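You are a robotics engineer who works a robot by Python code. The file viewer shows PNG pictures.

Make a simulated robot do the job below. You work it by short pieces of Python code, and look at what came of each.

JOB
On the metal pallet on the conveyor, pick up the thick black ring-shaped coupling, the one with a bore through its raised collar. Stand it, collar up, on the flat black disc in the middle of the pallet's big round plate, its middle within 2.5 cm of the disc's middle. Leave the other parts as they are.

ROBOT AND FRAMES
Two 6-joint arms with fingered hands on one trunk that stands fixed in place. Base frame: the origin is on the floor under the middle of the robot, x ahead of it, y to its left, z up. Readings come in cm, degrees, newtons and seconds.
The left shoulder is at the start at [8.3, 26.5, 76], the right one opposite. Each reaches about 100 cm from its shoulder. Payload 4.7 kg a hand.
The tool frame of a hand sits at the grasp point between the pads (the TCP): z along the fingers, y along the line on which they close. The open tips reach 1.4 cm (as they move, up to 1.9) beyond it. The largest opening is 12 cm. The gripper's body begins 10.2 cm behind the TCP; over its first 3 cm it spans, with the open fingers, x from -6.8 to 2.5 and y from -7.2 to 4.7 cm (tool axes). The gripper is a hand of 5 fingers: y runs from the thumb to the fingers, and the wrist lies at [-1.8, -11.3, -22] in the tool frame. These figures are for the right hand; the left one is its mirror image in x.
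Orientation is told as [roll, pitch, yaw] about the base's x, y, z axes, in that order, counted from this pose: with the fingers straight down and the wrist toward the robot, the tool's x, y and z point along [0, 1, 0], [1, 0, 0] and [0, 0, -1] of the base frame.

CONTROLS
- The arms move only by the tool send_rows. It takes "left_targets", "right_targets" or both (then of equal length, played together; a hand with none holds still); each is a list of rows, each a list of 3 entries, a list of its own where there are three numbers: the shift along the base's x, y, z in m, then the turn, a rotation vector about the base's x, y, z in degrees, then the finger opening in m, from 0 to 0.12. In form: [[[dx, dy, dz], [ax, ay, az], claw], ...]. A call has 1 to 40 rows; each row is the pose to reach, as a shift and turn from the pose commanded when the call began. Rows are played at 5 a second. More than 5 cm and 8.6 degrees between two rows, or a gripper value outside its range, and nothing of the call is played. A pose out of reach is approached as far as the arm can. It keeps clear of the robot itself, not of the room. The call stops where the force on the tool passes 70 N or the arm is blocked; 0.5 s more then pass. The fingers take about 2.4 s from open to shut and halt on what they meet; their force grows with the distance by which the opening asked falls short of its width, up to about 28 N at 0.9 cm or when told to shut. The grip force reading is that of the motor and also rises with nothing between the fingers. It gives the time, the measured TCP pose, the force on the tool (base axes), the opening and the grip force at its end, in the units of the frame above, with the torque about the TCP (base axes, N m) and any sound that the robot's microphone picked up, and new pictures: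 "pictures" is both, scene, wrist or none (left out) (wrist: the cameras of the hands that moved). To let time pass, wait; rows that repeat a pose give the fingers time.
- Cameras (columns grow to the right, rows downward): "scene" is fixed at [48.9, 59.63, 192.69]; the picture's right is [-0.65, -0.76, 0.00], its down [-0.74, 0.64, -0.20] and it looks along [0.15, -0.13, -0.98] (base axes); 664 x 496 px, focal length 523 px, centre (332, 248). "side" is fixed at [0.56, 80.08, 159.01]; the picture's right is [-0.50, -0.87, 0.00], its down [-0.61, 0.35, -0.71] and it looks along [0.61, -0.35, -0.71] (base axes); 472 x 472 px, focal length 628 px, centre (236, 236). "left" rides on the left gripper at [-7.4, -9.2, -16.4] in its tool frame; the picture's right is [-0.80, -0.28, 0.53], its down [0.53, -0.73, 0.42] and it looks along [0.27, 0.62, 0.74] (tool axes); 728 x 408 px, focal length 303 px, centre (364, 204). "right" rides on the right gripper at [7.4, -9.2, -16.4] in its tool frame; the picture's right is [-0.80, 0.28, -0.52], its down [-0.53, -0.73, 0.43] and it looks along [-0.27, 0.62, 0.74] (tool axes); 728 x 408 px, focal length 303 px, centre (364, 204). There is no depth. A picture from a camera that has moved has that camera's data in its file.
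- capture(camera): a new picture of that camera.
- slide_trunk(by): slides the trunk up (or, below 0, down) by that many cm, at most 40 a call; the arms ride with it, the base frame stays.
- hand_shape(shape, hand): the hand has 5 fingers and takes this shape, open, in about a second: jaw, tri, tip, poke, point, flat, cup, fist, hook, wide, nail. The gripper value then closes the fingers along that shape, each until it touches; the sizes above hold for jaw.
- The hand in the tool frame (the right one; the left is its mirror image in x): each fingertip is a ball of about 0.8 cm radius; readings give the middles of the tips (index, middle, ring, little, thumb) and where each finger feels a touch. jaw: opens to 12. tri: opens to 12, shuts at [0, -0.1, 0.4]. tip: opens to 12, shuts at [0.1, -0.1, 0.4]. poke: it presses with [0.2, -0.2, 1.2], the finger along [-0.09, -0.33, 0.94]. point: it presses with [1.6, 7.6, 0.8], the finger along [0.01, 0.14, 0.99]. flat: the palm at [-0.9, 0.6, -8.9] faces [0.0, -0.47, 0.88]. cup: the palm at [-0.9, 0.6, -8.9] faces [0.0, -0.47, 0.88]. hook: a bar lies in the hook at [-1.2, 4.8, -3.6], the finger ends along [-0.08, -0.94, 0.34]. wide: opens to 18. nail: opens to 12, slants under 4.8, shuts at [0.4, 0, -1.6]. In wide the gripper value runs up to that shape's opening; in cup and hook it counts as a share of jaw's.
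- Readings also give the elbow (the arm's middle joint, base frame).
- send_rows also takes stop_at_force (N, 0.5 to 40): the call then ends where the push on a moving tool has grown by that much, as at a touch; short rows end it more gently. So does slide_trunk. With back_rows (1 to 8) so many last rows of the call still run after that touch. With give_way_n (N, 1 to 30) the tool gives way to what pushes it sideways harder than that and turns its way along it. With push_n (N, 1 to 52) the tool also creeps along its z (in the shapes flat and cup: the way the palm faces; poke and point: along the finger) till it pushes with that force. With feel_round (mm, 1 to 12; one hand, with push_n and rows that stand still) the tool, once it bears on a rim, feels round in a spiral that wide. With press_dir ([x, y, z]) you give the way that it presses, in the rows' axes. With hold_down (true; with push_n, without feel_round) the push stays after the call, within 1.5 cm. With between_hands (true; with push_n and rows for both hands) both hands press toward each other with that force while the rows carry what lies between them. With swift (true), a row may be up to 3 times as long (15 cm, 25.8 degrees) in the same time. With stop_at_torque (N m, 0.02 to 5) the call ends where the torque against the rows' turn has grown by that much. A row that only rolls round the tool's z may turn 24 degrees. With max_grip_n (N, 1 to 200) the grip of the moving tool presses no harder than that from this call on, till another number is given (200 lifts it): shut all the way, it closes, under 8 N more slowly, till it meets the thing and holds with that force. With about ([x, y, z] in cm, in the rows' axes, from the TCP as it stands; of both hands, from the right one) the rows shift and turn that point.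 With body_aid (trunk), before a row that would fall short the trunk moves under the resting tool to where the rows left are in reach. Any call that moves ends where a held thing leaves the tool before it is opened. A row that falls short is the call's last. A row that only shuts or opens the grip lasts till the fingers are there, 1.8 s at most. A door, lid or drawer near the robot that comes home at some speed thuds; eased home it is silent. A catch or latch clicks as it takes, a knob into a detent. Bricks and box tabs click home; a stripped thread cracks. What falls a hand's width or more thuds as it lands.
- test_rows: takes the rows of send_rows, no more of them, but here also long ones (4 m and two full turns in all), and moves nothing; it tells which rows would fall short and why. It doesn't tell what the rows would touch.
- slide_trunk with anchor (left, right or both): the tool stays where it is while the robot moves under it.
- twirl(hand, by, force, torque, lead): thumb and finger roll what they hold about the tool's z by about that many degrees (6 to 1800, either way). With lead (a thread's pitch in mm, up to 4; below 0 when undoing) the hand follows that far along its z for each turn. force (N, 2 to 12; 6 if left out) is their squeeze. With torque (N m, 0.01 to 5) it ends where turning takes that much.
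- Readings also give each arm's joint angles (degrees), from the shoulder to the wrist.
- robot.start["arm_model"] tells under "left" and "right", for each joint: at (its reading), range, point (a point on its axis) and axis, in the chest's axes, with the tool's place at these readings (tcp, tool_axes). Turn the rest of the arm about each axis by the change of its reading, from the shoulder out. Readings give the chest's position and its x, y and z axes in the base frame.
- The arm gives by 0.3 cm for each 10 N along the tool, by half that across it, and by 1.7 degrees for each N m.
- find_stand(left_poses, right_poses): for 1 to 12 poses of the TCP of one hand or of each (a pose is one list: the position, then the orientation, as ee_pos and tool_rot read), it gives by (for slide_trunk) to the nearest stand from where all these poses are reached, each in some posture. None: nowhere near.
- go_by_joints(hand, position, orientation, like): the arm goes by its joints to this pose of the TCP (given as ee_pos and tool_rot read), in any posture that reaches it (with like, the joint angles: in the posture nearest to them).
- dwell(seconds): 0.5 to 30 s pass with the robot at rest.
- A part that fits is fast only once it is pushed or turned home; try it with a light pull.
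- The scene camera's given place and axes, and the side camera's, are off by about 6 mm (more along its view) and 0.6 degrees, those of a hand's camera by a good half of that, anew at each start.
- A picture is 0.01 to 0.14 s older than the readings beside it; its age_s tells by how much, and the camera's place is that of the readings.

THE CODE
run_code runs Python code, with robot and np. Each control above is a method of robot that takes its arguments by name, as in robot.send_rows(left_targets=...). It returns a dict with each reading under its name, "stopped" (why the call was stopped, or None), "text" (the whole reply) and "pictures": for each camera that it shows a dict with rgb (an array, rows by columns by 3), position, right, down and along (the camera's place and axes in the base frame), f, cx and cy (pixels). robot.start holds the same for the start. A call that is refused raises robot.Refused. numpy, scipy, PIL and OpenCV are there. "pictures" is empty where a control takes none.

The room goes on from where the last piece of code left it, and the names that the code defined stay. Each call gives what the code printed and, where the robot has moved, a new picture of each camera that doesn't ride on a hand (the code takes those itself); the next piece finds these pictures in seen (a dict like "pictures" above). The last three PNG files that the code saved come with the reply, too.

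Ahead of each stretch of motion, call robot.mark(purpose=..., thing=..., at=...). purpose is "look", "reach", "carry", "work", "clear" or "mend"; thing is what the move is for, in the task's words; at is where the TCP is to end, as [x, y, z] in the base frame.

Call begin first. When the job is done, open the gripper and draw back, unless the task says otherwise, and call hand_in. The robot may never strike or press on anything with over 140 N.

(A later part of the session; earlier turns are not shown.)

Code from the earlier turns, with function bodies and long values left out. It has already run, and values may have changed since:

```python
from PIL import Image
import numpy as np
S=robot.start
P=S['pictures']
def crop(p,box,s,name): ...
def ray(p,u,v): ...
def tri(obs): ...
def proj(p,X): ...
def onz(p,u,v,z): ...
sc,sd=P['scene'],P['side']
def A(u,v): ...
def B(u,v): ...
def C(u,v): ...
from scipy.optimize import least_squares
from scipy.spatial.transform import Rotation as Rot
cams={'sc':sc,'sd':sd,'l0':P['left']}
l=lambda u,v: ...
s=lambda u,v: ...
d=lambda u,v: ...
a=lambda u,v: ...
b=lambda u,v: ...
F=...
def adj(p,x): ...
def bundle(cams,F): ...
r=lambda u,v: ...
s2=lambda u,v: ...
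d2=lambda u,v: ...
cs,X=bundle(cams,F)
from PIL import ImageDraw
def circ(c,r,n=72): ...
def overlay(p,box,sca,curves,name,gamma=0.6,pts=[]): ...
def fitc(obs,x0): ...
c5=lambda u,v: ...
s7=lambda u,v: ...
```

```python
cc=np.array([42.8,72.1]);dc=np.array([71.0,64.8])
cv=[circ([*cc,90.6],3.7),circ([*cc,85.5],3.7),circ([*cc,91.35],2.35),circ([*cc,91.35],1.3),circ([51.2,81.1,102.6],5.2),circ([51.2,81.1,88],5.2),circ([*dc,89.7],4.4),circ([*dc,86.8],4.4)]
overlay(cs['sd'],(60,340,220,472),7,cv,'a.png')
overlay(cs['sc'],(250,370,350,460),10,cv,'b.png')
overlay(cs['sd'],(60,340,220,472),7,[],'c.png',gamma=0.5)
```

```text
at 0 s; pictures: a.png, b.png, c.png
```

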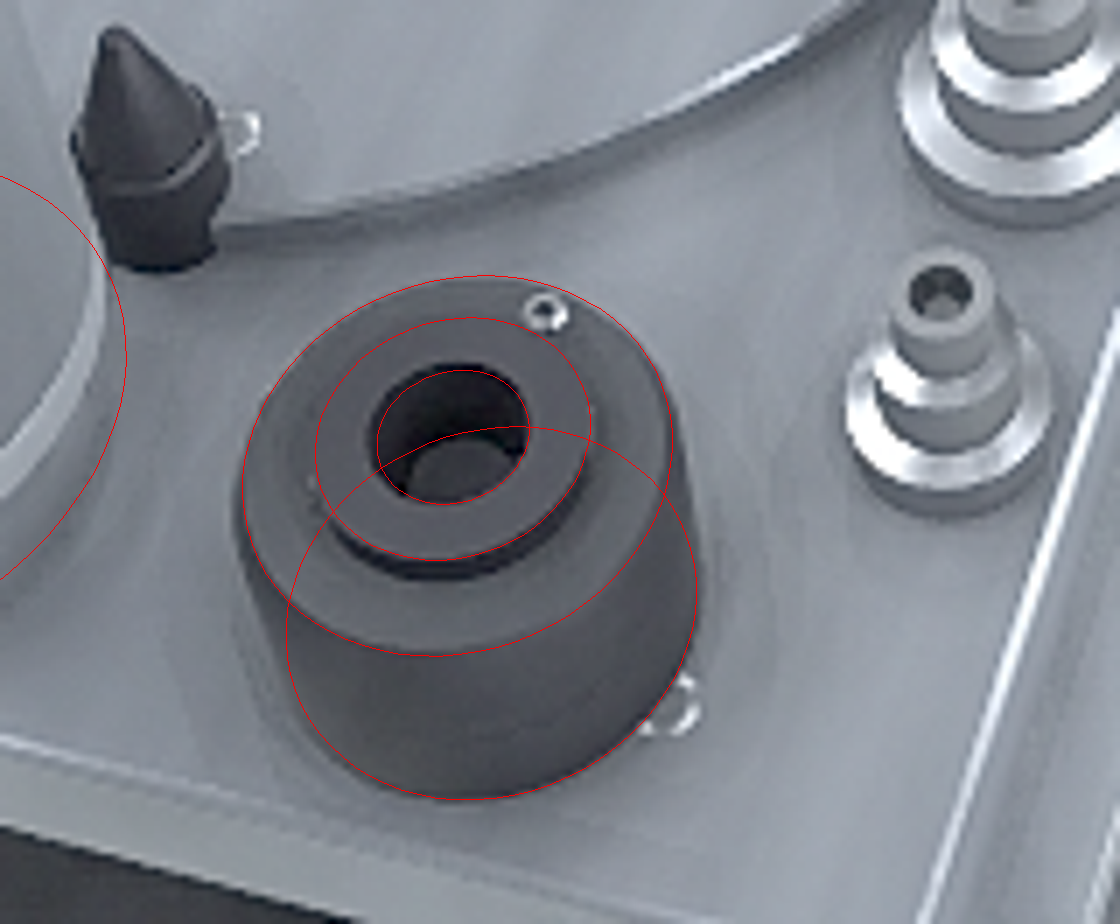

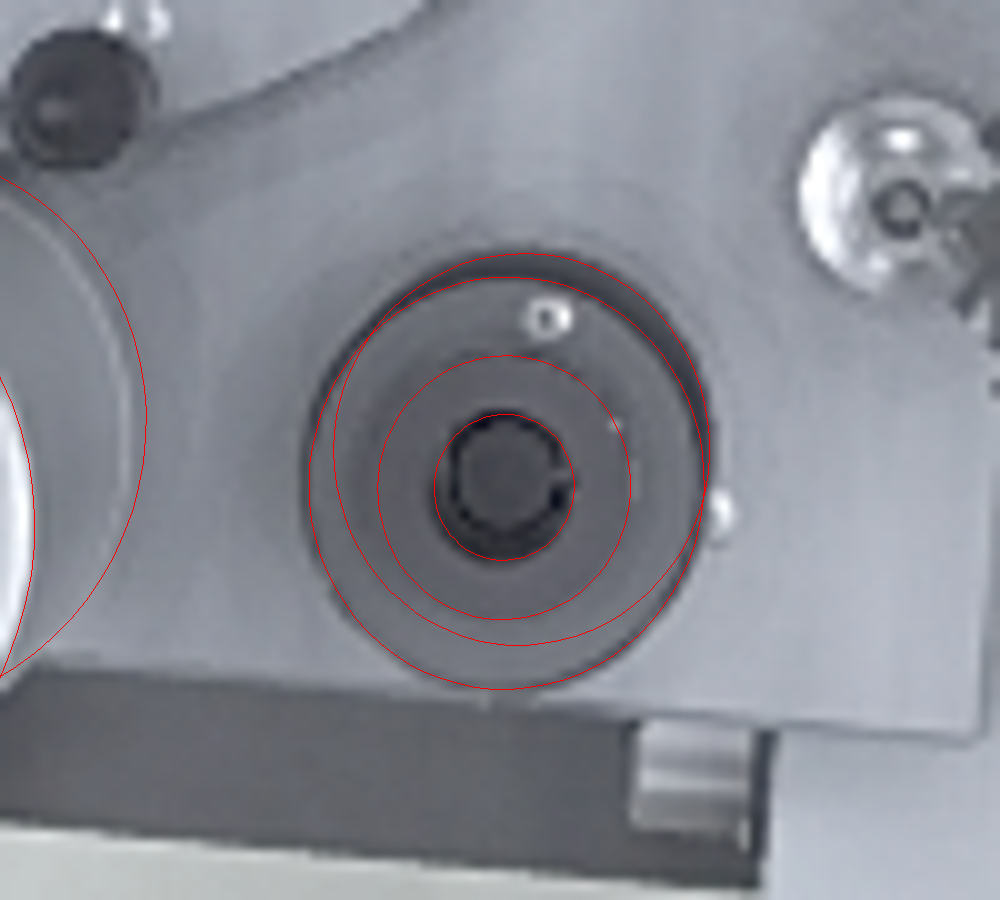

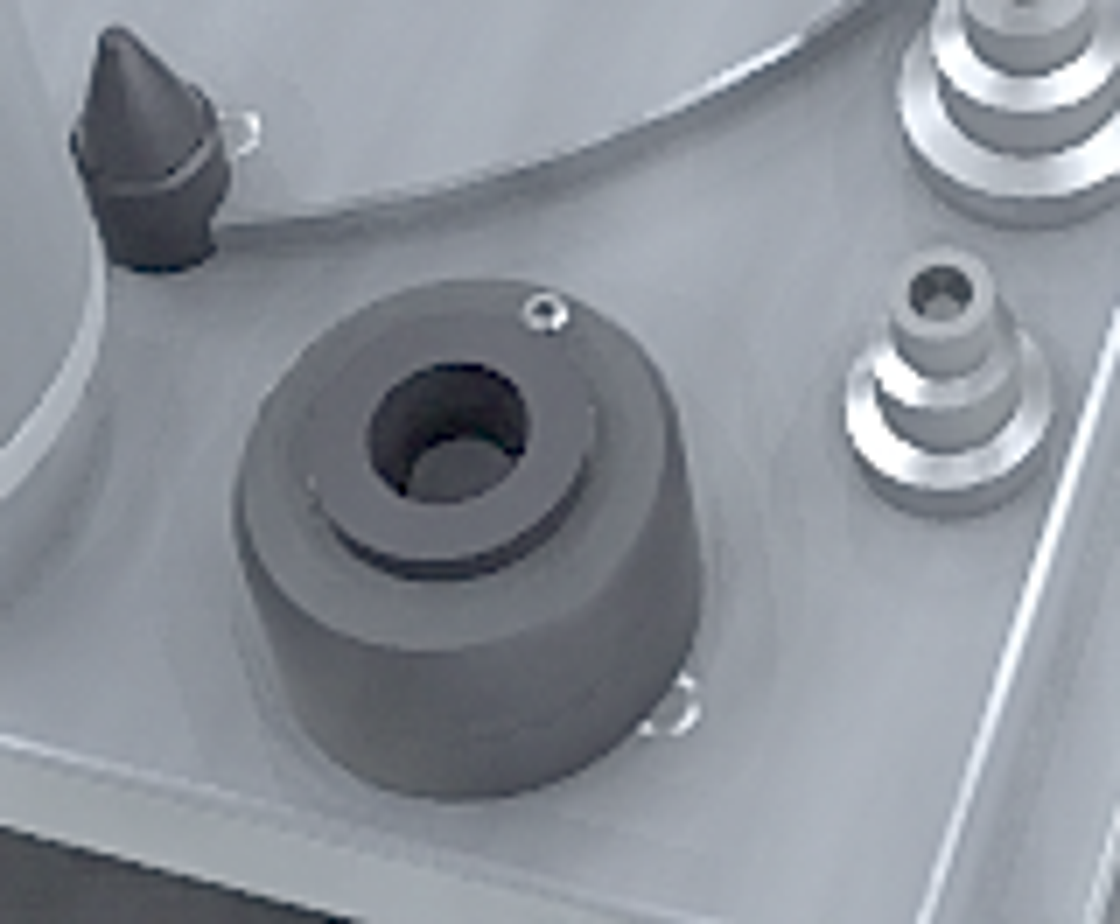

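```python
R0=np.array([[0,1,0],[1,0,0],[0,0,-1.]]).T
def Rof(rpy):return Rot.from_euler('xyz',rpy,degrees=True).as_matrix()@R0
am=S['arm_model']['left'];chest=np.array(S['chest position']);CA=np.array(S['chest axes']).T
def fk(q,dz=0):
    T=np.eye(4);pts=[]
    for i in range(7):
        p=np.array(am['point'][i]);ax=np.array(am['axis'][i])
        pts.append((T@np.r_[p,1])[:3])
        if np.linalg.norm(ax)<.5:continue
        R=Rot.from_rotvec(ax/np.linalg.norm(ax)*np.radians(q[i]-am['at'][i])).as_matrix()
        M=np.eye(4);M[:3,:3]=R;M[:3,3]=p-R@p;T=T@M
    w=lambda x:CA@x+chest+[0,0,dz]
    return w((T@np.r_[am['tcp'],1])[:3]),CA@T[:3,:3]@np.array(am['tool_axes']).T,[w(x) for x in pts]
lo=np.array([r_[0] for r_ in am['range']],float);hi=np.array([r_[1] for r_ in am['range']],float);hi[2]=1e-3;lo[2]=-1e-3
def ik(p,rpy,q0,dz=0):
    R=Rof(rpy)
    def res(q):
        x,Rq,_=fk(q,dz);return np.r_[x-p,20*Rot.from_matrix(Rq@R.T).as_rotvec()]
    o=least_squares(res,np.clip(q0,lo+1e-4,hi-1e-4),bounds=(lo,hi));return o.x,np.linalg.norm(o.fun)
q0=np.array(am['at'])
for dz in(0,10,20):
  print('dz',dz)
  for p,rpy in [([42.5,71.8,100],[12,0,-45]),([42.5,71.8,88.4],[12,0,-45]),([42.5,71.8,88.4],[12,0,-35]),([71,64.8,92.5],[12,0,-45]),([71,64.8,92.5],[12,0,0]),([71,64.8,92.5],[12,0,50]),([71,64.8,102],[12,0,50])]:
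    q,e=ik(np.array(p),rpy,q0,dz);pts=fk(q,dz)[2]
    print(p,rpy,q.round(0),round(e,2),'elbow',pts[3].round(0),'wrist',pts[5].round(0))
print(robot.find_stand(left_poses=[[42.5,71.8,88.4,12,0,-45],[42.5,71.8,100,12,0,-45],[71,64.8,92.5,12,0,50],[71,64.8,102,12,0,50]])['text'])
```

```text
dz 0
[42.5, 71.8, 100] [12, 0, -45] [ -8. 135.   0.  39. 164. -99. -78.] 0.31 elbow [ 13.  57. 105.] wrist [ 32.  77. 122.]
[42.5, 71.8, 88.4] [12, 0, -45] [ 30. 110.  -0.  64. 126. -99. -58.] 0.89 elbow [10. 66. 92.] wrist [ 34.  78. 111.]
[42.5, 71.8, 88.4] [12, 0, -35] [ 31. 110.  -0.  67. 120. -97. -48.] 1.71 elbow [10. 66. 92.] wrist [ 34.  77. 112.]
[71, 64.8, 92.5] [12, 0, -45] [ 105.   61.    0.   13.   40. -103.  -73.] 1.26 elbow [38. 51. 98.] wrist [ 59.  70. 114.]
[71, 64.8, 92.5] [12, 0, 0] [  90.   59.    0.   46.   29. -107.  -25.] 0.0 elbow [41. 52. 89.] wrist [ 60.  62. 114.]
[71, 64.8, 92.5] [12, 0, 50] [  95.   50.    0.   40.  -10. -111.   10.] 0.0 elbow [45. 46. 91.] wrist [ 66.  54. 114.]
[71, 64.8, 102] [12, 0, 50] [-14. 147.   0.  69. 129. -41.  34.] 13.72 elbow [ 16.  50. 110.] wrist [ 47.  60. 115.]
dz 10
[42.5, 71.8, 100] [12, 0, -45] [  34.  110.   -0.   64.  124. -100.  -57.] 0.27 elbow [ 10.  66. 102.] wrist [ 33.  78. 122.]
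[42.5, 71.8, 88.4] [12, 0, -45] [ 11. 110.   0.  66. 134. -91. -66.] 3.86 elbow [ 10.  66. 101.] wrist [ 38.  80. 112.]
[42.5, 71.8, 88.4] [12, 0, -35] [ 13. 110.   0.  68. 128. -88. -54.] 4.79 elbow [ 10.  66. 101.] wrist [ 38.  79. 113.]
[71, 64.8, 92.5] [12, 0, -45] [  81.   63.    0.   37.   59. -107.  -63.] 0.0 elbow [39. 56. 95.] wrist [ 61.  71. 114.]
[71, 64.8, 92.5] [12, 0, 0] [  71.   62.    0.   63.   41. -105.  -15.] 0.0 elbow [39. 57. 90.] wrist [ 60.  62. 114.]
[71, 64.8, 92.5] [12, 0, 50] [  78.   51.    0.   58.   -0. -115.   16.] 0.38 elbow [44. 50. 90.] wrist [ 66.  55. 114.]
[71, 64.8, 102] [12, 0, 50] [  94.   50.    0.   41.   -9. -111.   10.] 0.0 elbow [ 45.  46. 100.] wrist [ 66.  54. 124.]
dz 20
[42.5, 71.8, 100] [12, 0, -45] [ 14. 110.   0.  65. 133. -92. -64.] 3.5 elbow [ 10.  66. 111.] wrist [ 37.  80. 124.]
[42.5, 71.8, 88.4] [12, 0, -45] [ -8. 110.  -0.  69. 144. -78. -76.] 5.05 elbow [ 10.  67. 110.] wrist [ 39.  82. 111.]
[42.5, 71.8, 88.4] [12, 0, -35] [ -6. 110.  -0.  72. 138. -75. -63.] 6.08 elbow [ 10.  67. 110.] wrist [ 40.  80. 112.]
[71, 64.8, 92.5] [12, 0, -45] [  63.   64.    0.   52.   71. -100.  -57.] 0.0 elbow [36. 59. 96.] wrist [ 61.  71. 114.]
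[71, 64.8, 92.5] [12, 0, 0] [ 56.  63.   0.  73.  47. -98.  -8.] 0.0 elbow [36. 60. 92.] wrist [ 60.  62. 114.]
[71, 64.8, 92.5] [12, 0, 50] [  64.   51.    0.   70.    6. -115.   24.] 0.08 elbow [42. 53. 92.] wrist [ 66.  54. 114.]
[71, 64.8, 102] [12, 0, 50] [  77.   51.    0.   59.    0. -115.   16.] 0.42 elbow [ 44.  50. 100.] wrist [ 66.  55. 124.]
by: 60.0
at 0 s; pictures: scene, side
```

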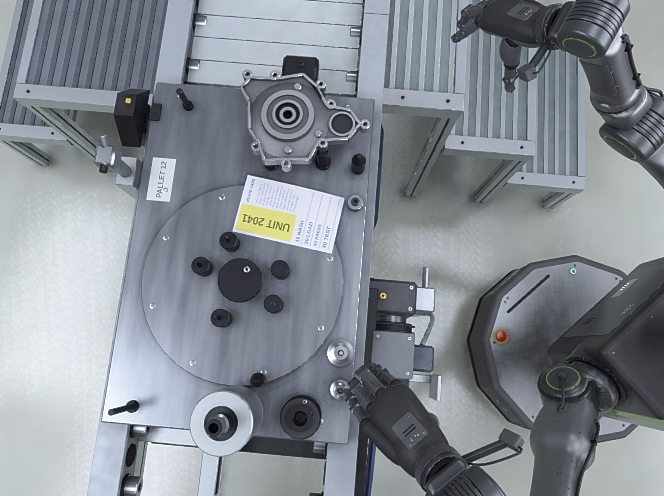

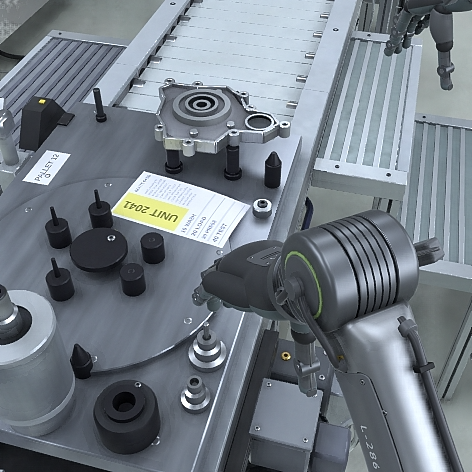

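```python
rng=np.random.default_rng(0)
def allik(p,rpy,dz,n=10):
    out=[]
    seeds=[q0,[60,60,0,60,30,-100,0],[0,130,0,70,110,-60,60],[20,60,0,70,30,-80,60],[30,90,0,90,70,-80,60],[-30,130,0,70,120,-40,60]]
    for s_ in seeds:
        q,e=ik(np.array(p,float),rpy,np.array(s_,float),dz)
        if e<0.05 and not any(np.abs(q-o).max()<2 for o in out):out.append(q)
    return out
for dz in(0,10,20,30,40,50):
  print('dz',dz)
  for p,rpy in [([42.8,72.1,88.4],[0,0,110]),([42.8,72.1,102],[0,0,110]),([71,64.8,92.5],[0,0,50]),([71,64.8,101],[0,0,50]),([71,64.8,92.5],[0,0,65])]:
    for q in allik(p,rpy,dz):
        pts=fk(q,dz)[2]
        print('  ',p,rpy,q.round(0),'elbow',pts[3].round(0),'wrist',pts[5].round(0))
```

```text
dz 0
   [42.8, 72.1, 88.4] [0, 0, 110] [ -7. 140.   0.  81. 104. -97.  99.] elbow [ 13.  54. 108.] wrist [ 45.  61. 110.]
   [71, 64.8, 92.5] [0, 0, 50] [  91.   55.    0.   47.    4. -112.   18.] elbow [43. 50. 89.] wrist [ 62.  57. 115.]
   [71, 64.8, 92.5] [0, 0, 65] [  93.   52.    0.   43.   -8. -114.   28.] elbow [44. 47. 90.] wrist [ 65.  55. 115.]
dz 10
   [42.8, 72.1, 88.4] [0, 0, 110] [ -8. 132.   0.  93.  98. -94. 112.] elbow [ 12.  58. 114.] wrist [ 45.  61. 110.]
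   [42.8, 72.1, 102] [0, 0, 110] [ -9. 143.   0.  75. 107. -98.  94.] elbow [ 14.  52. 119.] wrist [ 45.  61. 124.]
   [71, 64.8, 92.5] [0, 0, 50] [  74.   56.    0.   64.   15. -115.   27.] elbow [42. 54. 89.] wrist [ 62.  57. 115.]
   [71, 64.8, 101] [0, 0, 50] [  88.   55.    0.   50.    6. -113.   20.] elbow [43. 50. 97.] wrist [ 62.  57. 123.]
dz 20
   [42.8, 72.1, 88.4] [0, 0, 110] [-16. 129.   0. 101.  93. -86. 122.] elbow [ 14.  60. 121.] wrist [ 45.  61. 110.]
   [42.8, 72.1, 102] [0, 0, 110] [ -7. 135.   0.  89. 100. -95. 108.] elbow [ 12.  57. 125.] wrist [ 45.  61. 124.]
   [71, 64.8, 92.5] [0, 0, 50] [  60.   57.    0.   74.   22. -111.   36.] elbow [39. 56. 92.] wrist [ 62.  57. 115.]
   [71, 64.8, 101] [0, 0, 50] [  71.   57.    0.   66.   16. -114.   29.] elbow [41. 54. 98.] wrist [ 62.  57. 123.]
dz 30
   [42.8, 72.1, 88.4] [0, 0, 110] [-34. 134.   0. 104.  92. -68. 132.] elbow [ 19.  59. 131.] wrist [ 45.  61. 110.]
   [42.8, 72.1, 102] [0, 0, 110] [-12. 129.   0.  98.  94. -90. 118.] elbow [ 13.  60. 132.] wrist [ 45.  61. 124.]
   [71, 64.8, 92.5] [0, 0, 50] [  48.   55.    0.   79.   23. -105.   41.] elbow [36. 57. 95.] wrist [ 62.  57. 115.]
   [71, 64.8, 101] [0, 0, 50] [  58.   57.    0.   75.   22. -110.   37.] elbow [ 39.  57. 100.] wrist [ 62.  57. 123.]
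   [71, 64.8, 92.5] [0, 0, 65] [  51.   51.    0.   77.   13. -111.   50.] elbow [38. 55. 95.] wrist [ 65.  55. 115.]
dz 40
   [42.8, 72.1, 88.4] [0, 0, 110] [-55. 144.   0. 102.  93. -48. 142.] elbow [ 28.  55. 138.] wrist [ 45.  61. 110.]
   [42.8, 72.1, 102] [0, 0, 110] [-27. 131.   0. 103.  92. -75. 128.] elbow [ 17.  60. 141.] wrist [ 45.  61. 124.]
   [71, 64.8, 92.5] [0, 0, 50] [ 39.  52.   0.  80.  21. -97.  44.] elbow [33. 57. 99.] wrist [ 62.  57. 115.]
   [71, 64.8, 101] [0, 0, 50] [  47.   55.    0.   80.   23. -104.   42.] elbow [ 36.  57. 104.] wrist [ 62.  57. 123.]
   [71, 64.8, 92.5] [0, 0, 65] [  43.   48.    0.   78.   11. -104.   54.] elbow [36. 55. 99.] wrist [ 65.  55. 115.]
dz 50
   [42.8, 72.1, 102] [0, 0, 110] [-48. 140.   0. 103.  93. -55. 138.] elbow [ 25.  57. 150.] wrist [ 45.  61. 124.]
   [71, 64.8, 92.5] [0, 0, 50] [ 33.  47.   0.  77.  17. -87.  45.] elbow [ 31.  55. 104.] wrist [ 62.  57. 115.]
   [71, 64.8, 101] [0, 0, 50] [ 38.  51.   0.  80.  21. -96.  44.] elbow [ 33.  57. 108.] wrist [ 62.  57. 123.]
   [71, 64.8, 92.5] [0, 0, 65] [ 36.  43.   0.  74.   8. -95.  57.] elbow [ 34.  53. 104.] wrist [ 65.  55. 115.]
at 0 s; pictures: none, as the robot has not moved
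```

```python
for dz in(30,40,50,55,60,65):
  print('dz',dz)
  for rpy in ([12,0,-45],[8,0,-40],[0,0,100],[0,0,115],[0,0,130]):
    for z in(88.4,101):
      p=[42.8,72.1,z]
      q,e=ik(np.array(p),rpy,np.array([20,70,0,90,60 if rpy[2]<0 else 0,-90,0 if rpy[2]<0 else 90.]),dz)
      pts=fk(q,dz)[2]
      print('  ',z,rpy,q.round(0),round(e,1),'elbow',pts[3].round(0),'wrist',pts[5].round(0))
```

```text
dz 30
   88.4 [12, 0, -45] [-26. 110.  -0.  76. 155. -61. -88.] 4.0 elbow [ 10.  67. 119.] wrist [ 38.  82. 110.]
   101 [12, 0, -45] [ -3. 110.   0.  68. 141. -81. -73.] 4.7 elbow [ 10.  67. 120.] wrist [ 39.  82. 124.]
   88.4 [8, 0, -40] [-25. 110.  -0.  76. 154. -60. -81.] 3.7 elbow [ 10.  67. 119.] wrist [ 38.  82. 110.]
   101 [8, 0, -40] [ -3. 110.  -0.  68. 141. -81. -67.] 4.3 elbow [ 10.  67. 120.] wrist [ 39.  82. 124.]
   88.4 [0, 0, 100] [   5.   93.    0.  109.   61. -110.  114.] 0.1 elbow [ 11.  69. 108.] wrist [ 43.  61. 110.]
   101 [0, 0, 100] [  12.  105.    0.  104.   73. -112.  108.] 0.3 elbow [ 11.  68. 118.] wrist [ 43.  61. 123.]
   88.4 [0, 0, 115] [   6.   92.    0.  107.   65. -115.  125.] 1.7 elbow [ 12.  69. 108.] wrist [ 44.  62. 111.]
   101 [0, 0, 115] [  11.  107.    0.  103.   78. -114.  122.] 2.1 elbow [ 11.  67. 119.] wrist [ 43.  61. 123.]
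   88.4 [0, 0, 130] [   5.   94.    0.  104.   72. -115.  138.] 3.4 elbow [ 11.  69. 109.] wrist [ 44.  63. 111.]
   101 [0, 0, 130] [   8.  109.    0.  101.   84. -114.  135.] 3.8 elbow [ 10.  67. 120.] wrist [ 43.  63. 123.]
dz 40
   88.4 [12, 0, -45] [-35. 106.   0.  86. 157. -41. -96.] 1.2 elbow [  8.  68. 126.] wrist [ 34.  79. 110.]
   101 [12, 0, -45] [-21. 110.   0.  74. 152. -65. -85.] 4.4 elbow [ 10.  67. 129.] wrist [ 39.  82. 123.]
   88.4 [8, 0, -40] [-34. 106.   0.  85. 154. -41. -88.] 0.9 elbow [  8.  68. 126.] wrist [ 34.  79. 110.]
   101 [8, 0, -40] [-21. 110.   0.  74. 151. -65. -78.] 4.1 elbow [ 10.  67. 129.] wrist [ 39.  82. 123.]
   88.4 [0, 0, 100] [   2.   79.    0.  109.   46. -112.  111.] 0.1 elbow [ 11.  69. 108.] wrist [ 43.  61. 110.]
   101 [0, 0, 100] [   6.   97.    0.  109.   64. -110.  113.] 0.0 elbow [ 11.  69. 121.] wrist [ 43.  61. 123.]
   88.4 [0, 0, 115] [   4.   79.    0.  106.   51. -115.  123.] 1.7 elbow [ 12.  68. 108.] wrist [ 44.  62. 111.]
   101 [0, 0, 115] [   7.   95.    0.  106.   68. -115.  125.] 1.7 elbow [ 12.  69. 120.] wrist [ 43.  62. 123.]
   88.4 [0, 0, 130] [   3.   81.    0.  103.   58. -115.  136.] 3.4 elbow [ 12.  69. 109.] wrist [ 44.  64. 111.]
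   101 [0, 0, 130] [   6.   97.    0.  104.   74. -115.  138.] 3.4 elbow [ 11.  69. 121.] wrist [ 43.  63. 124.]
dz 50
   88.4 [12, 0, -45] [-21.  85.   0.  86. 123. -44. -80.] 0.0 elbow [  3.  69. 122.] wrist [ 33.  78. 110.]
   101 [12, 0, -45] [-34. 108.   0.  83. 158. -46. -95.] 2.1 elbow [  9.  68. 137.] wrist [ 35.  80. 122.]
   88.4 [8, 0, -40] [-20.  84.   0.  85. 121. -46. -73.] 0.0 elbow [  4.  69. 121.] wrist [ 33.  78. 110.]
   101 [8, 0, -40] [-33. 108.   0.  83. 156. -46. -87.] 1.8 elbow [  9.  68. 137.] wrist [ 36.  80. 123.]
   88.4 [0, 0, 100] [   1.   65.    0.  105.   31. -110.  105.] 0.0 elbow [ 11.  65. 108.] wrist [ 43.  61. 110.]
   101 [0, 0, 100] [   3.   83.    0.  110.   50. -112.  112.] 0.1 elbow [ 11.  69. 121.] wrist [ 43.  61. 123.]
   88.4 [0, 0, 115] [   4.   64.    0.  101.   33. -115.  116.] 1.0 elbow [ 12.  65. 107.] wrist [ 45.  62. 111.]
   101 [0, 0, 115] [   4.   83.    0.  107.   55. -115.  124.] 1.7 elbow [ 12.  69. 120.] wrist [ 44.  62. 123.]
   88.4 [0, 0, 130] [   4.   66.    0.   97.   41. -115.  129.] 3.0 elbow [ 12.  66. 109.] wrist [ 45.  64. 111.]
   101 [0, 0, 130] [   4.   84.    0.  104.   62. -115.  137.] 3.5 elbow [ 12.  69. 122.] wrist [ 44.  64. 124.]
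dz 55
   88.4 [12, 0, -45] [-17.  76.   0.  82. 114. -48. -80.] 0.0 elbow [  3.  68. 121.] wrist [ 33.  78. 110.]
   101 [12, 0, -45] [-34. 102.   0.  88. 152. -38. -94.] 0.4 elbow [  7.  69. 139.] wrist [ 33.  78. 123.]
   88.4 [8, 0, -40] [-15.  76.   0.  81. 112. -49. -73.] 0.0 elbow [  4.  68. 120.] wrist [ 33.  78. 110.]
   101 [8, 0, -40] [-32. 101.   0.  87. 147. -40. -84.] 0.3 elbow [  6.  69. 138.] wrist [ 34.  79. 123.]
   88.4 [0, 0, 100] [   0.   59.    0.  101.   24. -106.  102.] 0.0 elbow [ 10.  63. 109.] wrist [ 43.  61. 110.]
   101 [0, 0, 100] [   2.   76.    0.  108.   43. -112.  110.] 0.1 elbow [ 11.  68. 120.] wrist [ 43.  61. 123.]
   88.4 [0, 0, 115] [   5.   57.    0.   96.   23. -115.  112.] 0.2 elbow [ 13.  62. 108.] wrist [ 46.  61. 110.]
   101 [0, 0, 115] [   3.   76.    0.  105.   47. -115.  121.] 1.6 elbow [ 12.  68. 120.] wrist [ 44.  62. 123.]
   88.4 [0, 0, 130] [   6.   58.    0.   92.   31. -115.  124.] 2.1 elbow [ 14.  63. 109.] wrist [ 46.  64. 111.]
   101 [0, 0, 130] [   3.   77.    0.  102.   55. -115.  135.] 3.4 elbow [ 12.  68. 121.] wrist [ 44.  64. 124.]
dz 60
   88.4 [12, 0, -45] [-13.  69.   0.  78. 108. -50. -83.] 0.0 elbow [  4.  67. 120.] wrist [ 33.  78. 110.]
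   101 [12, 0, -45] [-25.  90.   0.  87. 130. -42. -83.] 0.0 elbow [  4.  69. 136.] wrist [ 33.  78. 123.]
   88.4 [8, 0, -40] [-12.  69.   0.  77. 107. -52. -76.] 0.0 elbow [  4.  67. 120.] wrist [ 33.  78. 110.]
   101 [8, 0, -40] [-23.  89.   0.  86. 127. -44. -74.] 0.0 elbow [  4.  69. 135.] wrist [ 33.  78. 123.]
   88.4 [0, 0, 100] [  -0.   54.    0.   96.   17. -102.  100.] 0.0 elbow [ 10.  61. 110.] wrist [ 43.  61. 110.]
   101 [0, 0, 100] [   1.   69.    0.  106.   35. -111.  107.] 0.0 elbow [ 11.  66. 120.] wrist [ 43.  61. 123.]
   88.4 [0, 0, 115] [   4.   52.    0.   92.   17. -111.  110.] 0.0 elbow [ 13.  60. 109.] wrist [ 46.  61. 110.]
   101 [0, 0, 115] [   3.   68.    0.  103.   38. -115.  118.] 1.3 elbow [ 12.  66. 120.] wrist [ 44.  62. 123.]
   88.4 [0, 0, 130] [   8.   51.    0.   86.   20. -115.  120.] 0.7 elbow [ 15.  60. 110.] wrist [ 48.  63. 110.]
   101 [0, 0, 130] [   3.   70.    0.   99.   46. -115.  131.] 3.2 elbow [ 12.  67. 121.] wrist [ 45.  64. 124.]
dz 65
   88.4 [12, 0, -45] [-10.  63.   0.  71. 104. -52. -87.] 0.0 elbow [  5.  65. 121.] wrist [ 33.  78. 110.]
   101 [12, 0, -45] [-19.  81.   0.  84. 118. -46. -80.] 0.0 elbow [  3.  69. 134.] wrist [ 33.  78. 123.]
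   88.4 [8, 0, -40] [ -9.  63.   0.  70. 103. -53. -80.] 0.0 elbow [  5.  65. 121.] wrist [ 33.  78. 110.]
   101 [8, 0, -40] [-17.  80.   0.  83. 116. -48. -72.] 0.0 elbow [  4.  69. 133.] wrist [ 33.  78. 123.]
   88.4 [0, 0, 100] [  0.  48.   0.  91.  12. -97.  98.] 0.0 elbow [ 10.  59. 112.] wrist [ 43.  61. 110.]
   101 [0, 0, 100] [   0.   62.    0.  103.   27. -108.  104.] 0.0 elbow [ 11.  64. 121.] wrist [ 43.  61. 123.]
   88.4 [0, 0, 115] [   5.   47.    0.   86.   12. -105.  108.] 0.0 elbow [ 13.  58. 112.] wrist [ 46.  61. 110.]
   101 [0, 0, 115] [   4.   61.    0.   99.   28. -115.  114.] 0.7 elbow [ 13.  64. 120.] wrist [ 45.  62. 123.]
   88.4 [0, 0, 130] [   9.   46.    0.   80.   14. -111.  119.] 0.0 elbow [ 16.  57. 112.] wrist [ 49.  62. 110.]
   101 [0, 0, 130] [   5.   62.    0.   95.   36. -115.  127.] 2.6 elbow [ 13.  64. 121.] wrist [ 46.  64. 123.]
at 0 s; pictures: none, as the robot has not moved
```

```python
for rpy in ([0,0,100],[-4,0,100],[-5,0,105],[-8,0,105],[-8,0,110]):
  for p in ([43.2,72.2,88.4],[43.2,72.2,99],[43.2,70.5,103],[51,66,99]):
    q,e=ik(np.array(p),rpy,np.array([5,80,0,105,45,-105,110.]),40)
    pts=fk(q,40)[2]
    print(rpy,p,q.round(0),round(e,1),'elbow',pts[3].round(0),'wrist',pts[5].round(0))
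for rpy in ([-5,0,50],[-5,0,60]):
  for p in ([71,64.8,92.5],[71,64.8,99],[66,60,108]):
    q,e=ik(np.array(p),rpy,np.array([40,55,0,80,20,-100,45.]),40)
    pts=fk(q,40)[2]
    print(rpy,p,q.round(0),round(e,1),'elbow',pts[3].round(0),'wrist',pts[5].round(0))
qp,e=ik(np.array([43.2,70.5,103]),[-5,0,105],np.array([5,80,0,105,45,-105,110.]),40)
box=np.array([[x,y,z] for x in(-2.8,0,3,6.8) for y in(-7.9,0,4,8.6) for z in(1.3,-3,-7,-11,-15)])
def drotor(W):
    r_=np.linalg.norm(W[:,:2]-[51.2,81.1],axis=1)
    d1=np.hypot(np.maximum(r_-5.3,0),np.maximum(W[:,2]-102.7,0));d2=np.hypot(np.maximum(r_-1.6,0),np.maximum(W[:,2]-108.6,0))
    return min(d1.min(),d2.min())
for t in np.linspace(0,1,11):
    x,R,pts=fk(q0+(qp-q0)*t,40)
    print(round(t,1),x.round(1),Rot.from_matrix(R@R0.T).as_euler('xyz',degrees=True).round(0),'rotor',round(drotor(x+box@R.T),1))
```

```text
[0, 0, 100] [43.2, 72.2, 88.4] [   3.   79.    0.  108.   46. -112.  110.] 0.1 elbow [ 12.  68. 107.] wrist [ 43.  61. 110.]
[0, 0, 100] [43.2, 72.2, 99] [   6.   93.    0.  109.   61. -111.  113.] 0.1 elbow [ 12.  69. 118.] wrist [ 43.  61. 121.]
[0, 0, 100] [43.2, 70.5, 103] [   9.   97.    0.  110.   66. -113.  114.] 0.4 elbow [ 12.  69. 122.] wrist [ 43.  59. 125.]
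[0, 0, 100] [51, 66, 99] [  17.   82.    0.  110.   55. -115.  111.] 4.2 elbow [ 16.  68. 111.] wrist [ 46.  58. 121.]
[-4, 0, 100] [43.2, 72.2, 88.4] [  -0.   81.    0.  111.   47. -107.  115.] 0.0 elbow [ 10.  69. 109.] wrist [ 42.  60. 110.]
[-4, 0, 100] [43.2, 72.2, 99] [  -0.   99.    0.  111.   65. -102.  119.] 0.0 elbow [ 10.  69. 122.] wrist [ 42.  60. 121.]
[-4, 0, 100] [43.2, 70.5, 103] [   2.  104.    0.  112.   70. -103.  120.] 0.0 elbow [ 11.  68. 126.] wrist [ 42.  59. 125.]
[-4, 0, 100] [51, 66, 99] [  17.   81.    0.  111.   53. -115.  113.] 3.4 elbow [ 16.  68. 111.] wrist [ 45.  57. 121.]
[-5, 0, 105] [43.2, 72.2, 88.4] [   1.   80.    0.  110.   46. -111.  119.] 0.0 elbow [ 11.  69. 108.] wrist [ 42.  60. 110.]
[-5, 0, 105] [43.2, 72.2, 99] [   4.   95.    0.  110.   62. -109.  122.] 0.0 elbow [ 11.  69. 120.] wrist [ 43.  60. 121.]
[-5, 0, 105] [43.2, 70.5, 103] [   7.   99.    0.  112.   67. -111.  123.] 0.1 elbow [ 11.  69. 123.] wrist [ 42.  59. 125.]
[-5, 0, 105] [51, 66, 99] [  16.   82.    0.  111.   55. -115.  119.] 3.9 elbow [ 16.  68. 111.] wrist [ 45.  57. 121.]
[-8, 0, 105] [43.2, 72.2, 88.4] [  -1.   81.    0.  112.   46. -107.  123.] 0.0 elbow [ 10.  69. 109.] wrist [ 41.  60. 110.]
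[-8, 0, 105] [43.2, 72.2, 99] [  -3.  101.    0.  112.   65. -100.  128.] 0.0 elbow [ 10.  69. 124.] wrist [ 41.  60. 121.]
[-8, 0, 105] [43.2, 70.5, 103] [  -1.  106.    0.  113.   71. -100.  129.] 0.1 elbow [ 10.  68. 128.] wrist [ 42.  58. 125.]
[-8, 0, 105] [51, 66, 99] [  16.   82.    0.  113.   53. -115.  120.] 3.3 elbow [ 16.  68. 111.] wrist [ 45.  56. 121.]
[-8, 0, 110] [43.2, 72.2, 88.4] [   1.   79.    0.  111.   46. -112.  125.] 0.1 elbow [ 11.  69. 108.] wrist [ 42.  60. 110.]
[-8, 0, 110] [43.2, 72.2, 99] [   4.   95.    0.  111.   62. -110.  128.] 0.0 elbow [ 11.  69. 119.] wrist [ 42.  60. 121.]
[-8, 0, 110] [43.2, 70.5, 103] [   7.   99.    0.  112.   67. -111.  130.] 0.2 elbow [ 11.  69. 123.] wrist [ 42.  58. 125.]
[-8, 0, 110] [51, 66, 99] [  16.   83.    0.  112.   55. -115.  125.] 4.1 elbow [ 16.  68. 112.] wrist [ 45.  57. 121.]
[-5, 0, 50] [71, 64.8, 92.5] [ 37.  54.   0.  82.  27. -93.  48.] 0.0 elbow [32. 58. 99.] wrist [ 61.  58. 114.]
[-5, 0, 50] [71, 64.8, 99] [ 43.  56.   0.  82.  29. -99.  47.] 0.0 elbow [ 33.  59. 103.] wrist [ 61.  58. 121.]
[-5, 0, 50] [66, 60, 108] [  46.   62.    0.   95.   36. -114.   53.] 0.1 elbow [ 33.  60. 107.] wrist [ 56.  54. 130.]
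[-5, 0, 60] [71, 64.8, 92.5] [ 39.  51.   0.  81.  20. -99.  55.] 0.0 elbow [33. 57. 99.] wrist [ 62.  57. 114.]
[-5, 0, 60] [71, 64.8, 99] [  44.   54.    0.   81.   21. -104.   54.] 0.0 elbow [ 35.  57. 103.] wrist [ 62.  57. 121.]
[-5, 0, 60] [66, 60, 108] [  46.   61.    0.   96.   32. -115.   61.] 1.4 elbow [ 33.  60. 107.] wrist [ 56.  53. 129.]
0.0 [ 34.8  56.  144. ] [ 0. -0. -0.] rotor 38.7
0.1 [ 36.8  57.7 139.6] [-2.  6. 11.] rotor 32.4
0.2 [ 38.5  59.3 135.2] [-2. 11. 22.] rotor 26.8
0.3 [ 39.9  60.8 130.8] [-1. 15. 34.] rotor 22.0
0.4 [ 41.1  62.4 126.4] [ 1. 16. 46.] rotor 18.0
0.5 [ 42.   63.9 122. ] [ 3. 16. 57.] rotor 14.1
0.6 [ 42.7  65.4 117.8] [ 4. 14. 68.] rotor 10.0
0.7 [ 43.2  66.8 113.7] [ 4. 11. 78.] rotor 6.5
0.8 [ 43.4  68.1 109.9] [ 3.  7. 88.] rotor 4.9
0.9 [ 43.4  69.4 106.3] [-0.  3. 96.] rotor 2.3
1.0 [ 43.1  70.5 103. ] [ -5.   0. 105.] rotor 2.3
at 0 s; pictures: none, as the robot has not moved
```

```python
from scipy.interpolate import CubicSpline, PchipInterpolator
def handpts(op):
    h=op/2+0.8
    Pn=[]
    for x in(-1.7,0,2,4,6):
        for y,z in((h+0.8,0.5),(h+1.6,-3),(h+1.8,-6),(5.5,-10),(4.7,-13)):Pn.append([x,y,z])
    for x in(-2.8,6.8):
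        for y in(-7.2,-3,0,4.7):
            for z in(-7,-10,-13,-15.4):Pn.append([x,y,z])
    Pn+= [[0,-h-0.9,0.3],[-1,-h-1.2,-4],[1,-h-1.2,-4],[-7.4,-9.2,-16.4],[-9,-10,-16]]
    return np.array(Pn)
ROLL=-6
for p,yaws in (([43.2,72.2,98],(95,100,105)),([43.5,69,98.5],(70,80,90,100)),([46,66,98.5],(50,60,70,80,90)),([51,64.5,98.5],(40,50,60,70,80)),([57,64,98.5],(40,50,60,70)),([64,64,98.5],(40,50,60))):
    for yw in yaws:
        rpy=[ROLL,0,yw]
        q,e=ik(np.array(p),rpy,np.array([10,80,0,105,45,-105,yw]),40)
        print(p,yw,q.round(0),round(e,1),'rotor',round(drotor(np.array(p)+handpts(7.5)@Rof(rpy).T),1))
```

```text
[43.2, 72.2, 98] 95 [-13. 110.   0. 112.  68. -85. 123.] 0.4 rotor 2.2
[43.2, 72.2, 98] 100 [ -5. 102.   0. 112.  65. -96. 123.] 0.0 rotor 2.6
[43.2, 72.2, 98] 105 [   2.   95.    0.  111.   62. -107.  123.] 0.0 rotor 3.1
[43.5, 69, 98.5] 70 [-12. 110.  -0. 116.  65. -78. 106.] 3.0 rotor 2.7
[43.5, 69, 98.5] 80 [-11. 110.  -0. 117.  66. -82. 115.] 1.8 rotor 2.9
[43.5, 69, 98.5] 90 [-10. 110.  -0. 117.  68. -86. 123.] 0.5 rotor 3.4
[43.5, 69, 98.5] 100 [   3.   95.    0.  116.   62. -108.  123.] 0.0 rotor 4.1
[46, 66, 98.5] 50 [-11. 110.   0. 116.  66. -67.  89.] 3.3 rotor 3.5
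[46, 66, 98.5] 60 [-11. 110.   0. 118.  64. -72. 100.] 2.2 rotor 4.3
[46, 66, 98.5] 70 [-10. 110.   0. 119.  64. -76. 110.] 1.0 rotor 4.5
[46, 66, 98.5] 80 [ -1. 101.   0. 120.  62. -92. 113.] 0.0 rotor 4.4
[46, 66, 98.5] 90 [   9.   89.    0.  119.   57. -111.  115.] 0.1 rotor 4.4
[51, 64.5, 98.5] 40 [-12. 110.  -0. 112.  69. -54.  78.] 0.8 rotor 2.5
[51, 64.5, 98.5] 50 [ -6. 105.   0. 115.  64. -66.  87.] 0.0 rotor 2.6
[51, 64.5, 98.5] 60 [  6.  93.   0. 116.  58. -87.  90.] 0.0 rotor 3.2
[51, 64.5, 98.5] 70 [  13.   85.    0.  116.   53. -102.   94.] 0.0 rotor 4.2
[51, 64.5, 98.5] 80 [  17.   79.    0.  116.   49. -113.   99.] 0.3 rotor 4.9
[57, 64, 98.5] 40 [ 15.  83.   0. 107.  58. -82.  62.] 0.0 rotor 4.7
[57, 64, 98.5] 50 [ 19.  79.   0. 108.  52. -93.  70.] 0.0 rotor 4.2
[57, 64, 98.5] 60 [  22.   74.    0.  109.   46. -103.   76.] 0.0 rotor 3.8
[57, 64, 98.5] 70 [  26.   70.    0.  108.   40. -112.   81.] 0.2 rotor 3.9
[64, 64, 98.5] 40 [ 29.  68.   0.  96.  47. -92.  50.] 0.0 rotor 8.8
[64, 64, 98.5] 50 [  31.   65.    0.   97.   40. -100.   58.] 0.0 rotor 8.3
[64, 64, 98.5] 60 [  34.   62.    0.   97.   33. -107.   64.] 0.0 rotor 7.7
at 0 s; pictures: none, as the robot has not moved
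```

```python
way=[([43.2,71.2,102],100),([43.2,72.2,88.4],100),([43.2,72.2,97.5],100),([43.8,69.3,98.5],94),([46.5,66.2,98.5],80),([51.5,64.6,98.5],64),([58,64.2,98.5],52),([65,64.5,98.5],50),([71,64.8,98],50),([71,64.8,92.4],50),([69,62.5,104],50)]
for dz in(40,48,55,62):
    print('dz',dz);q=np.array([0,75,0,105,40,-105,110.])
    for p,yw in way:
        rpy=[ROLL,0,yw];q,e=ik(np.array(p),rpy,q,dz);pts=fk(q,dz)[2]
        print('  ',p,yw,q.round(0),round(e,1),'elbow',pts[3].round(0),'rotor',round(drotor(np.array(p)+handpts(7.5)@Rof(rpy).T),1))
```

```text
dz 40
   [43.2, 71.2, 102] 100 [ -6. 110.  -0. 112.  72. -93. 124.] 0.3 elbow [ 10.  67. 130.] rotor 3.1
   [43.2, 72.2, 88.4] 100 [  -2.   83.   -0.  112.   48. -104.  118.] 0.1 elbow [  9.  69. 110.] rotor 2.5
   [43.2, 72.2, 97.5] 100 [ -5. 101.  -0. 112.  64. -97. 123.] 0.0 elbow [ 10.  69. 123.] rotor 2.6
   [43.8, 69.3, 98.5] 94 [ -5. 103.  -0. 116.  65. -94. 122.] 0.0 elbow [ 10.  68. 125.] rotor 3.2
   [46.5, 66.2, 98.5] 80 [  0.  99.  -0. 119.  61. -93. 111.] 0.1 elbow [ 10.  69. 122.] rotor 4.1
   [51.5, 64.6, 98.5] 64 [ 10.  88.  -0. 116.  55. -95.  90.] 0.0 elbow [ 13.  69. 115.] rotor 3.3
   [58, 64.2, 98.5] 52 [ 21.  76.  -0. 107.  49. -96.  69.] 0.0 elbow [ 19.  67. 108.] rotor 4.4
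   [65, 64.5, 98.5] 50 [ 33.  64.  -0.  94.  38. -99.  56.] 0.0 elbow [ 27.  63. 103.] rotor 8.7
   [71, 64.8, 98] 50 [ 41.  57.  -0.  82.  29. -97.  48.] 0.0 elbow [ 33.  59. 102.] rotor 12.9
   [71, 64.8, 92.4] 50 [ 37.  54.  -0.  82.  28. -92.  49.] 0.0 elbow [31. 59. 99.] rotor 12.4
   [69, 62.5, 104] 50 [  45.   59.   -0.   88.   32. -106.   50.] 0.0 elbow [ 33.  60. 105.] rotor 14.5
dz 48
   [43.2, 71.2, 102] 100 [  -1.   92.    0.  114.   57. -104.  122.] 0.0 elbow [ 10.  69. 125.] rotor 3.1
   [43.2, 72.2, 88.4] 100 [  -3.   70.    0.  109.   34. -104.  113.] 0.0 elbow [  9.  67. 109.] rotor 2.5
   [43.2, 72.2, 97.5] 100 [  -2.   85.    0.  112.   49. -104.  119.] 0.0 elbow [ 10.  69. 120.] rotor 2.6
   [43.8, 69.3, 98.5] 94 [  -2.   85.    0.  117.   50. -104.  117.] 0.0 elbow [ 10.  69. 120.] rotor 3.2
   [46.5, 66.2, 98.5] 80 [   1.   83.    0.  119.   47. -100.  107.] 0.0 elbow [ 11.  69. 118.] rotor 4.1
   [51.5, 64.6, 98.5] 64 [  6.  77.   0. 116.  44. -95.  88.] 0.0 elbow [ 13.  68. 115.] rotor 3.3
   [58, 64.2, 98.5] 52 [ 15.  69.   0. 106.  41. -91.  69.] 0.0 elbow [ 18.  66. 110.] rotor 4.4
   [65, 64.5, 98.5] 50 [ 26.  60.   0.  94.  34. -93.  57.] 0.0 elbow [ 25.  62. 107.] rotor 8.7
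   [71, 64.8, 98] 50 [ 35.  53.   0.  82.  27. -90.  49.] 0.0 elbow [ 31.  58. 106.] rotor 12.9
   [71, 64.8, 92.4] 50 [ 32.  50.   0.  80.  24. -85.  49.] 0.0 elbow [ 30.  57. 103.] rotor 12.4
   [69, 62.5, 104] 50 [ 37.  56.   0.  90.  30. -99.  52.] 0.0 elbow [ 31.  59. 108.] rotor 14.5
dz 55
   [43.2, 71.2, 102] 100 [  -1.   79.    0.  113.   44. -107.  118.] 0.0 elbow [ 10.  69. 123.] rotor 3.1
   [43.2, 72.2, 88.4] 100 [  -3.   61.    0.  104.   24. -101.  108.] 0.0 elbow [  9.  64. 109.] rotor 2.5
   [43.2, 72.2, 97.5] 100 [  -2.   73.    0.  110.   37. -105.  114.] 0.0 elbow [  9.  68. 118.] rotor 2.6
   [43.8, 69.3, 98.5] 94 [  -2.   73.    0.  115.   37. -105.  112.] 0.0 elbow [  9.  68. 118.] rotor 3.2
   [46.5, 66.2, 98.5] 80 [  -1.   71.    0.  117.   35. -101.  101.] 0.0 elbow [ 10.  67. 117.] rotor 4.1
   [51.5, 64.6, 98.5] 64 [  4.  68.   0. 114.  34. -93.  84.] 0.0 elbow [ 12.  66. 115.] rotor 3.3
   [58, 64.2, 98.5] 52 [ 12.  62.   0. 104.  34. -87.  66.] 0.0 elbow [ 17.  64. 112.] rotor 4.4
   [65, 64.5, 98.5] 50 [ 22.  55.   0.  92.  29. -87.  56.] 0.0 elbow [ 24.  60. 110.] rotor 8.7
   [71, 64.8, 98] 50 [ 31.  49.   0.  79.  23. -84.  49.] 0.0 elbow [ 30.  57. 109.] rotor 12.9
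   [71, 64.8, 92.4] 50 [ 28.  46.   0.  76.  20. -78.  49.] 0.0 elbow [ 29.  55. 107.] rotor 12.4
   [69, 62.5, 104] 50 [ 31.  53.   0.  89.  26. -93.  53.] 0.0 elbow [ 29.  58. 111.] rotor 14.5
dz 62
   [43.2, 71.2, 102] 100 [  -2.   69.    0.  110.   33. -106.  113.] 0.0 elbow [  9.  66. 122.] rotor 3.1
   [43.2, 72.2, 88.4] 100 [ -3.  52.   0.  97.  15. -95. 104.] 0.0 elbow [  8.  60. 111.] rotor 2.5
   [43.2, 72.2, 97.5] 100 [  -3.   63.    0.  105.   27. -102.  109.] 0.0 elbow [  9.  65. 118.] rotor 2.6
   [43.8, 69.3, 98.5] 94 [  -3.   63.    0.  111.   26. -103.  107.] 0.0 elbow [  9.  65. 118.] rotor 3.2
   [46.5, 66.2, 98.5] 80 [ -2.  61.   0. 113.  24. -98.  96.] 0.0 elbow [  9.  64. 117.] rotor 4.1
   [51.5, 64.6, 98.5] 64 [  1.  59.   0. 109.  25. -89.  80.] 0.0 elbow [ 11.  63. 115.] rotor 3.3
   [58, 64.2, 98.5] 52 [  9.  55.   0. 100.  27. -82.  64.] 0.0 elbow [ 16.  61. 114.] rotor 4.4
   [65, 64.5, 98.5] 50 [ 19.  49.   0.  88.  23. -80.  54.] 0.0 elbow [ 23.  58. 113.] rotor 8.7
   [71, 64.8, 98] 50 [ 28.  45.   0.  75.  19. -76.  49.] 0.0 elbow [ 29.  55. 113.] rotor 12.9
   [71, 64.8, 92.4] 50 [ 27.  42.   0.  69.  17. -69.  48.] 0.0 elbow [ 28.  53. 111.] rotor 12.4
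   [69, 62.5, 104] 50 [ 27.  48.   0.  86.  22. -86.  53.] 0.0 elbow [ 28.  57. 115.] rotor 14.5
at 0 s; pictures: none, as the robot has not moved
```

```python
DZ=50;ROLL=-5
pre=np.array([42.3,70.3,103.0]);prerpy=[ROLL,0,100]
qp,e=ik(pre,prerpy,np.array([0,80,0,110,45,-105,115.]),DZ);print(qp.round(1),e)
for t in np.linspace(0,1,16):
    x,R,pts=fk(q0+(qp-q0)*t,DZ);W=x+handpts(12)@R.T
    print(round(t,2),x.round(1),Rot.from_matrix(R@R0.T).as_euler('xyz',degrees=True).round(0),'rotor',round(drotor(W),1),'low',W[:,2].min().round(1),'elbow',pts[3].round(0))
g=np.array([43.2,72.2,88.4])
for op in(12,10.5):print(op,drotor(g+handpts(op)@Rof(prerpy).T))
im=sd['rgb'][375:465,85:170].astype(float).mean(2)
im=np.clip((im-20)/(75-20),0,1)*255
Image.fromarray(im.astype(np.uint8)).resize((850,900),Image.BICUBIC).save('a.png')
```

```text
[  -2.3   90.9    0.   115.7   56.5 -104.8  123. ] 1.954252624446726e-05
0.0 [ 34.8  56.  154. ] [ 0. -0. -0.] rotor 48.9 low 153.5 elbow [ -0.  58. 153.]
0.07 [ 36.7  57.5 150.5] [-1.  4.  7.] rotor 44.0 low 149.2 elbow [  2.  59. 152.]
0.13 [ 38.3  58.9 146.9] [-2.  8. 15.] rotor 39.3 low 145.1 elbow [  3.  61. 151.]
0.2 [ 39.7  60.2 143.2] [-1. 12. 22.] rotor 34.9 low 141.0 elbow [  5.  62. 150.]
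0.27 [ 40.9  61.4 139.5] [-0. 14. 30.] rotor 30.7 low 137.2 elbow [  6.  63. 149.]
0.33 [ 41.9  62.6 135.8] [ 1. 16. 38.] rotor 26.8 low 133.2 elbow [  7.  64. 147.]
0.4 [ 42.7  63.8 132.1] [ 3. 16. 45.] rotor 23.2 low 129.4 elbow [  8.  65. 145.]
0.47 [ 43.3  64.8 128.4] [ 5. 16. 53.] rotor 19.6 low 125.8 elbow [  9.  66. 143.]
0.53 [ 43.8  65.8 124.8] [ 6. 15. 60.] rotor 16.1 low 122.2 elbow [ 10.  66. 141.]
0.6 [ 44.   66.8 121.3] [ 7. 13. 66.] rotor 12.6 low 118.9 elbow [ 11.  67. 139.]
0.67 [ 44.1  67.6 117.9] [ 6. 11. 73.] rotor 9.4 low 115.7 elbow [ 11.  68. 137.]
0.73 [ 44.   68.4 114.5] [ 6.  9. 79.] rotor 6.9 low 112.8 elbow [ 11.  68. 135.]
0.8 [ 43.8  69.  111.4] [ 4.  6. 84.] rotor 5.5 low 110.0 elbow [ 11.  69. 133.]
0.87 [ 43.4  69.5 108.4] [ 2.  4. 90.] rotor 5.0 low 107.3 elbow [ 11.  69. 131.]
0.93 [ 42.9  70.  105.6] [-1.  2. 95.] rotor 3.5 low 104.7 elbow [ 10.  69. 128.]
1.0 [ 42.3  70.3 103. ] [ -5.  -0. 100.] rotor 3.7 low 102.0 elbow [ 10.  69. 126.]
12 2.390096579439466
10.5 2.404770650176185
at 0 s; pictures: a.png
```

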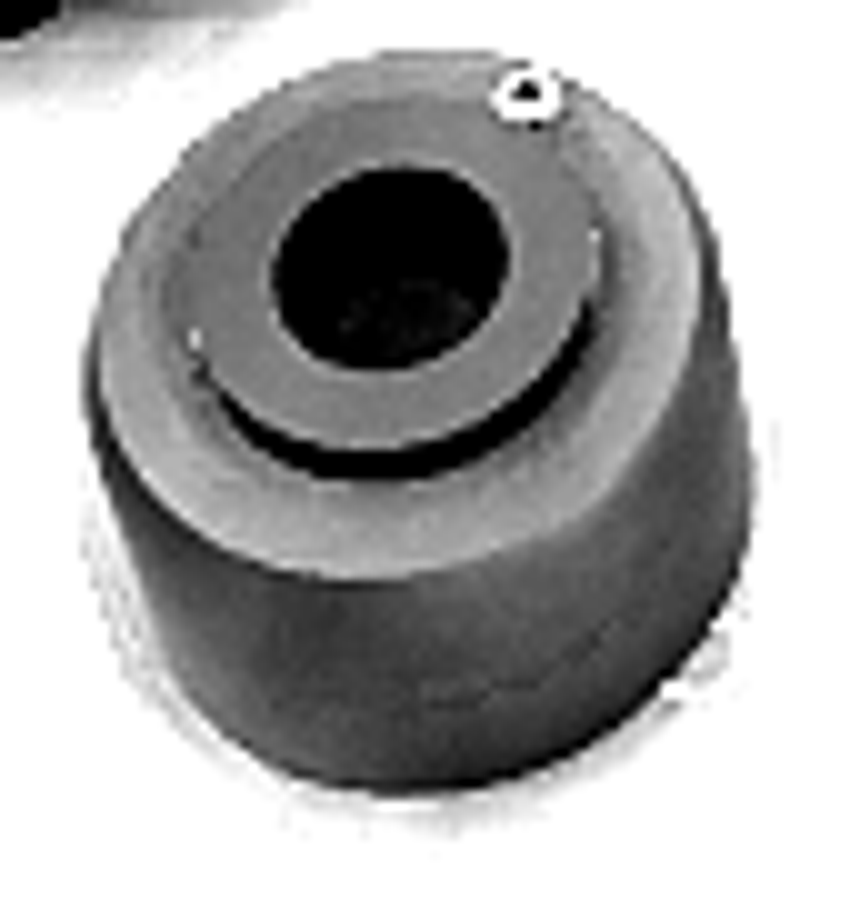

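```python
robot.mark(purpose="reach",thing="black ring-shaped coupling",at=[43.2,72.2,88.6])
o=robot.slide_trunk(by=40);print(o['stopped'],o['left_ee_pos'])
if not o['stopped']:
    o=robot.slide_trunk(by=10);print(o['stopped'],o['left_ee_pos'])
if not o['stopped']:
    o=robot.go_by_joints(hand='left',position=list(pre),orientation=prerpy,like=[float(v) for v in qp.round(1)])
print(o['text'])
L1=robot.capture(camera='left')['pictures']['left']
Image.fromarray(L1['rgb']).resize((1456,816),Image.BICUBIC).save('a.png')
```

```text
None [35.13, 56.39, 143.55]
None [35.1, 56.48, 153.61]
clock: 12.6
left_ee_pos: [42.26, 70.31, 103.05]
left_tool_rot: [-4.9, 0.0, 100.0]
left_wrist_force: [0.0, 0.3, 0.3]
left_ft_torque: [0.02, 0.03, -0.01]
left_gripper_width: 11.99
left_grip_force: 0.2
left_shape: jaw
left_fingertips: [[-0.71, 6.78, 0.36], [1.32, 6.78, 0.5], [3.24, 6.82, 0.0], [5.05, 6.68, -2.17], [-0.03, -6.93, 0.26]]
left_joint angles: [-3.1, 92.5, 0.0, 116.8, 57.6, -104.0, 124.5]
left_elbow: [9.36, 69.22, 127.16]
right_ee_pos: [70.87, 3.65, 153.98]
right_tool_rot: [-0.1, 0.0, 0.0]
right_wrist_force: [-0.4, 0.0, 0.1]
right_ft_torque: [0.0, 0.01, 0.01]
right_gripper_width: 11.98
right_grip_force: 0.1
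right_shape: jaw
right_fingertips: [[0.69, 6.83, 0.39], [-1.29, 6.85, 0.52], [-3.28, 6.85, 0.1], [-5.14, 6.6, -2.22], [-0.01, -6.85, 0.33]]
right_joint angles: [122.0, 7.7, 0.0, 33.6, 13.7, -114.4, 26.0]
right_elbow: [42.96, -11.59, 150.68]
trunk travel left (down, up): [-73.2, 20.8]
chest position: [0.42, 0.28, 125.63]
chest axes: [[1.0, 0.0, -0.0035], [0.0, 1.0, -0.0029], [0.0035, 0.0029, 1.0]]
at 13 s; pictures: scene, side, a.png
```

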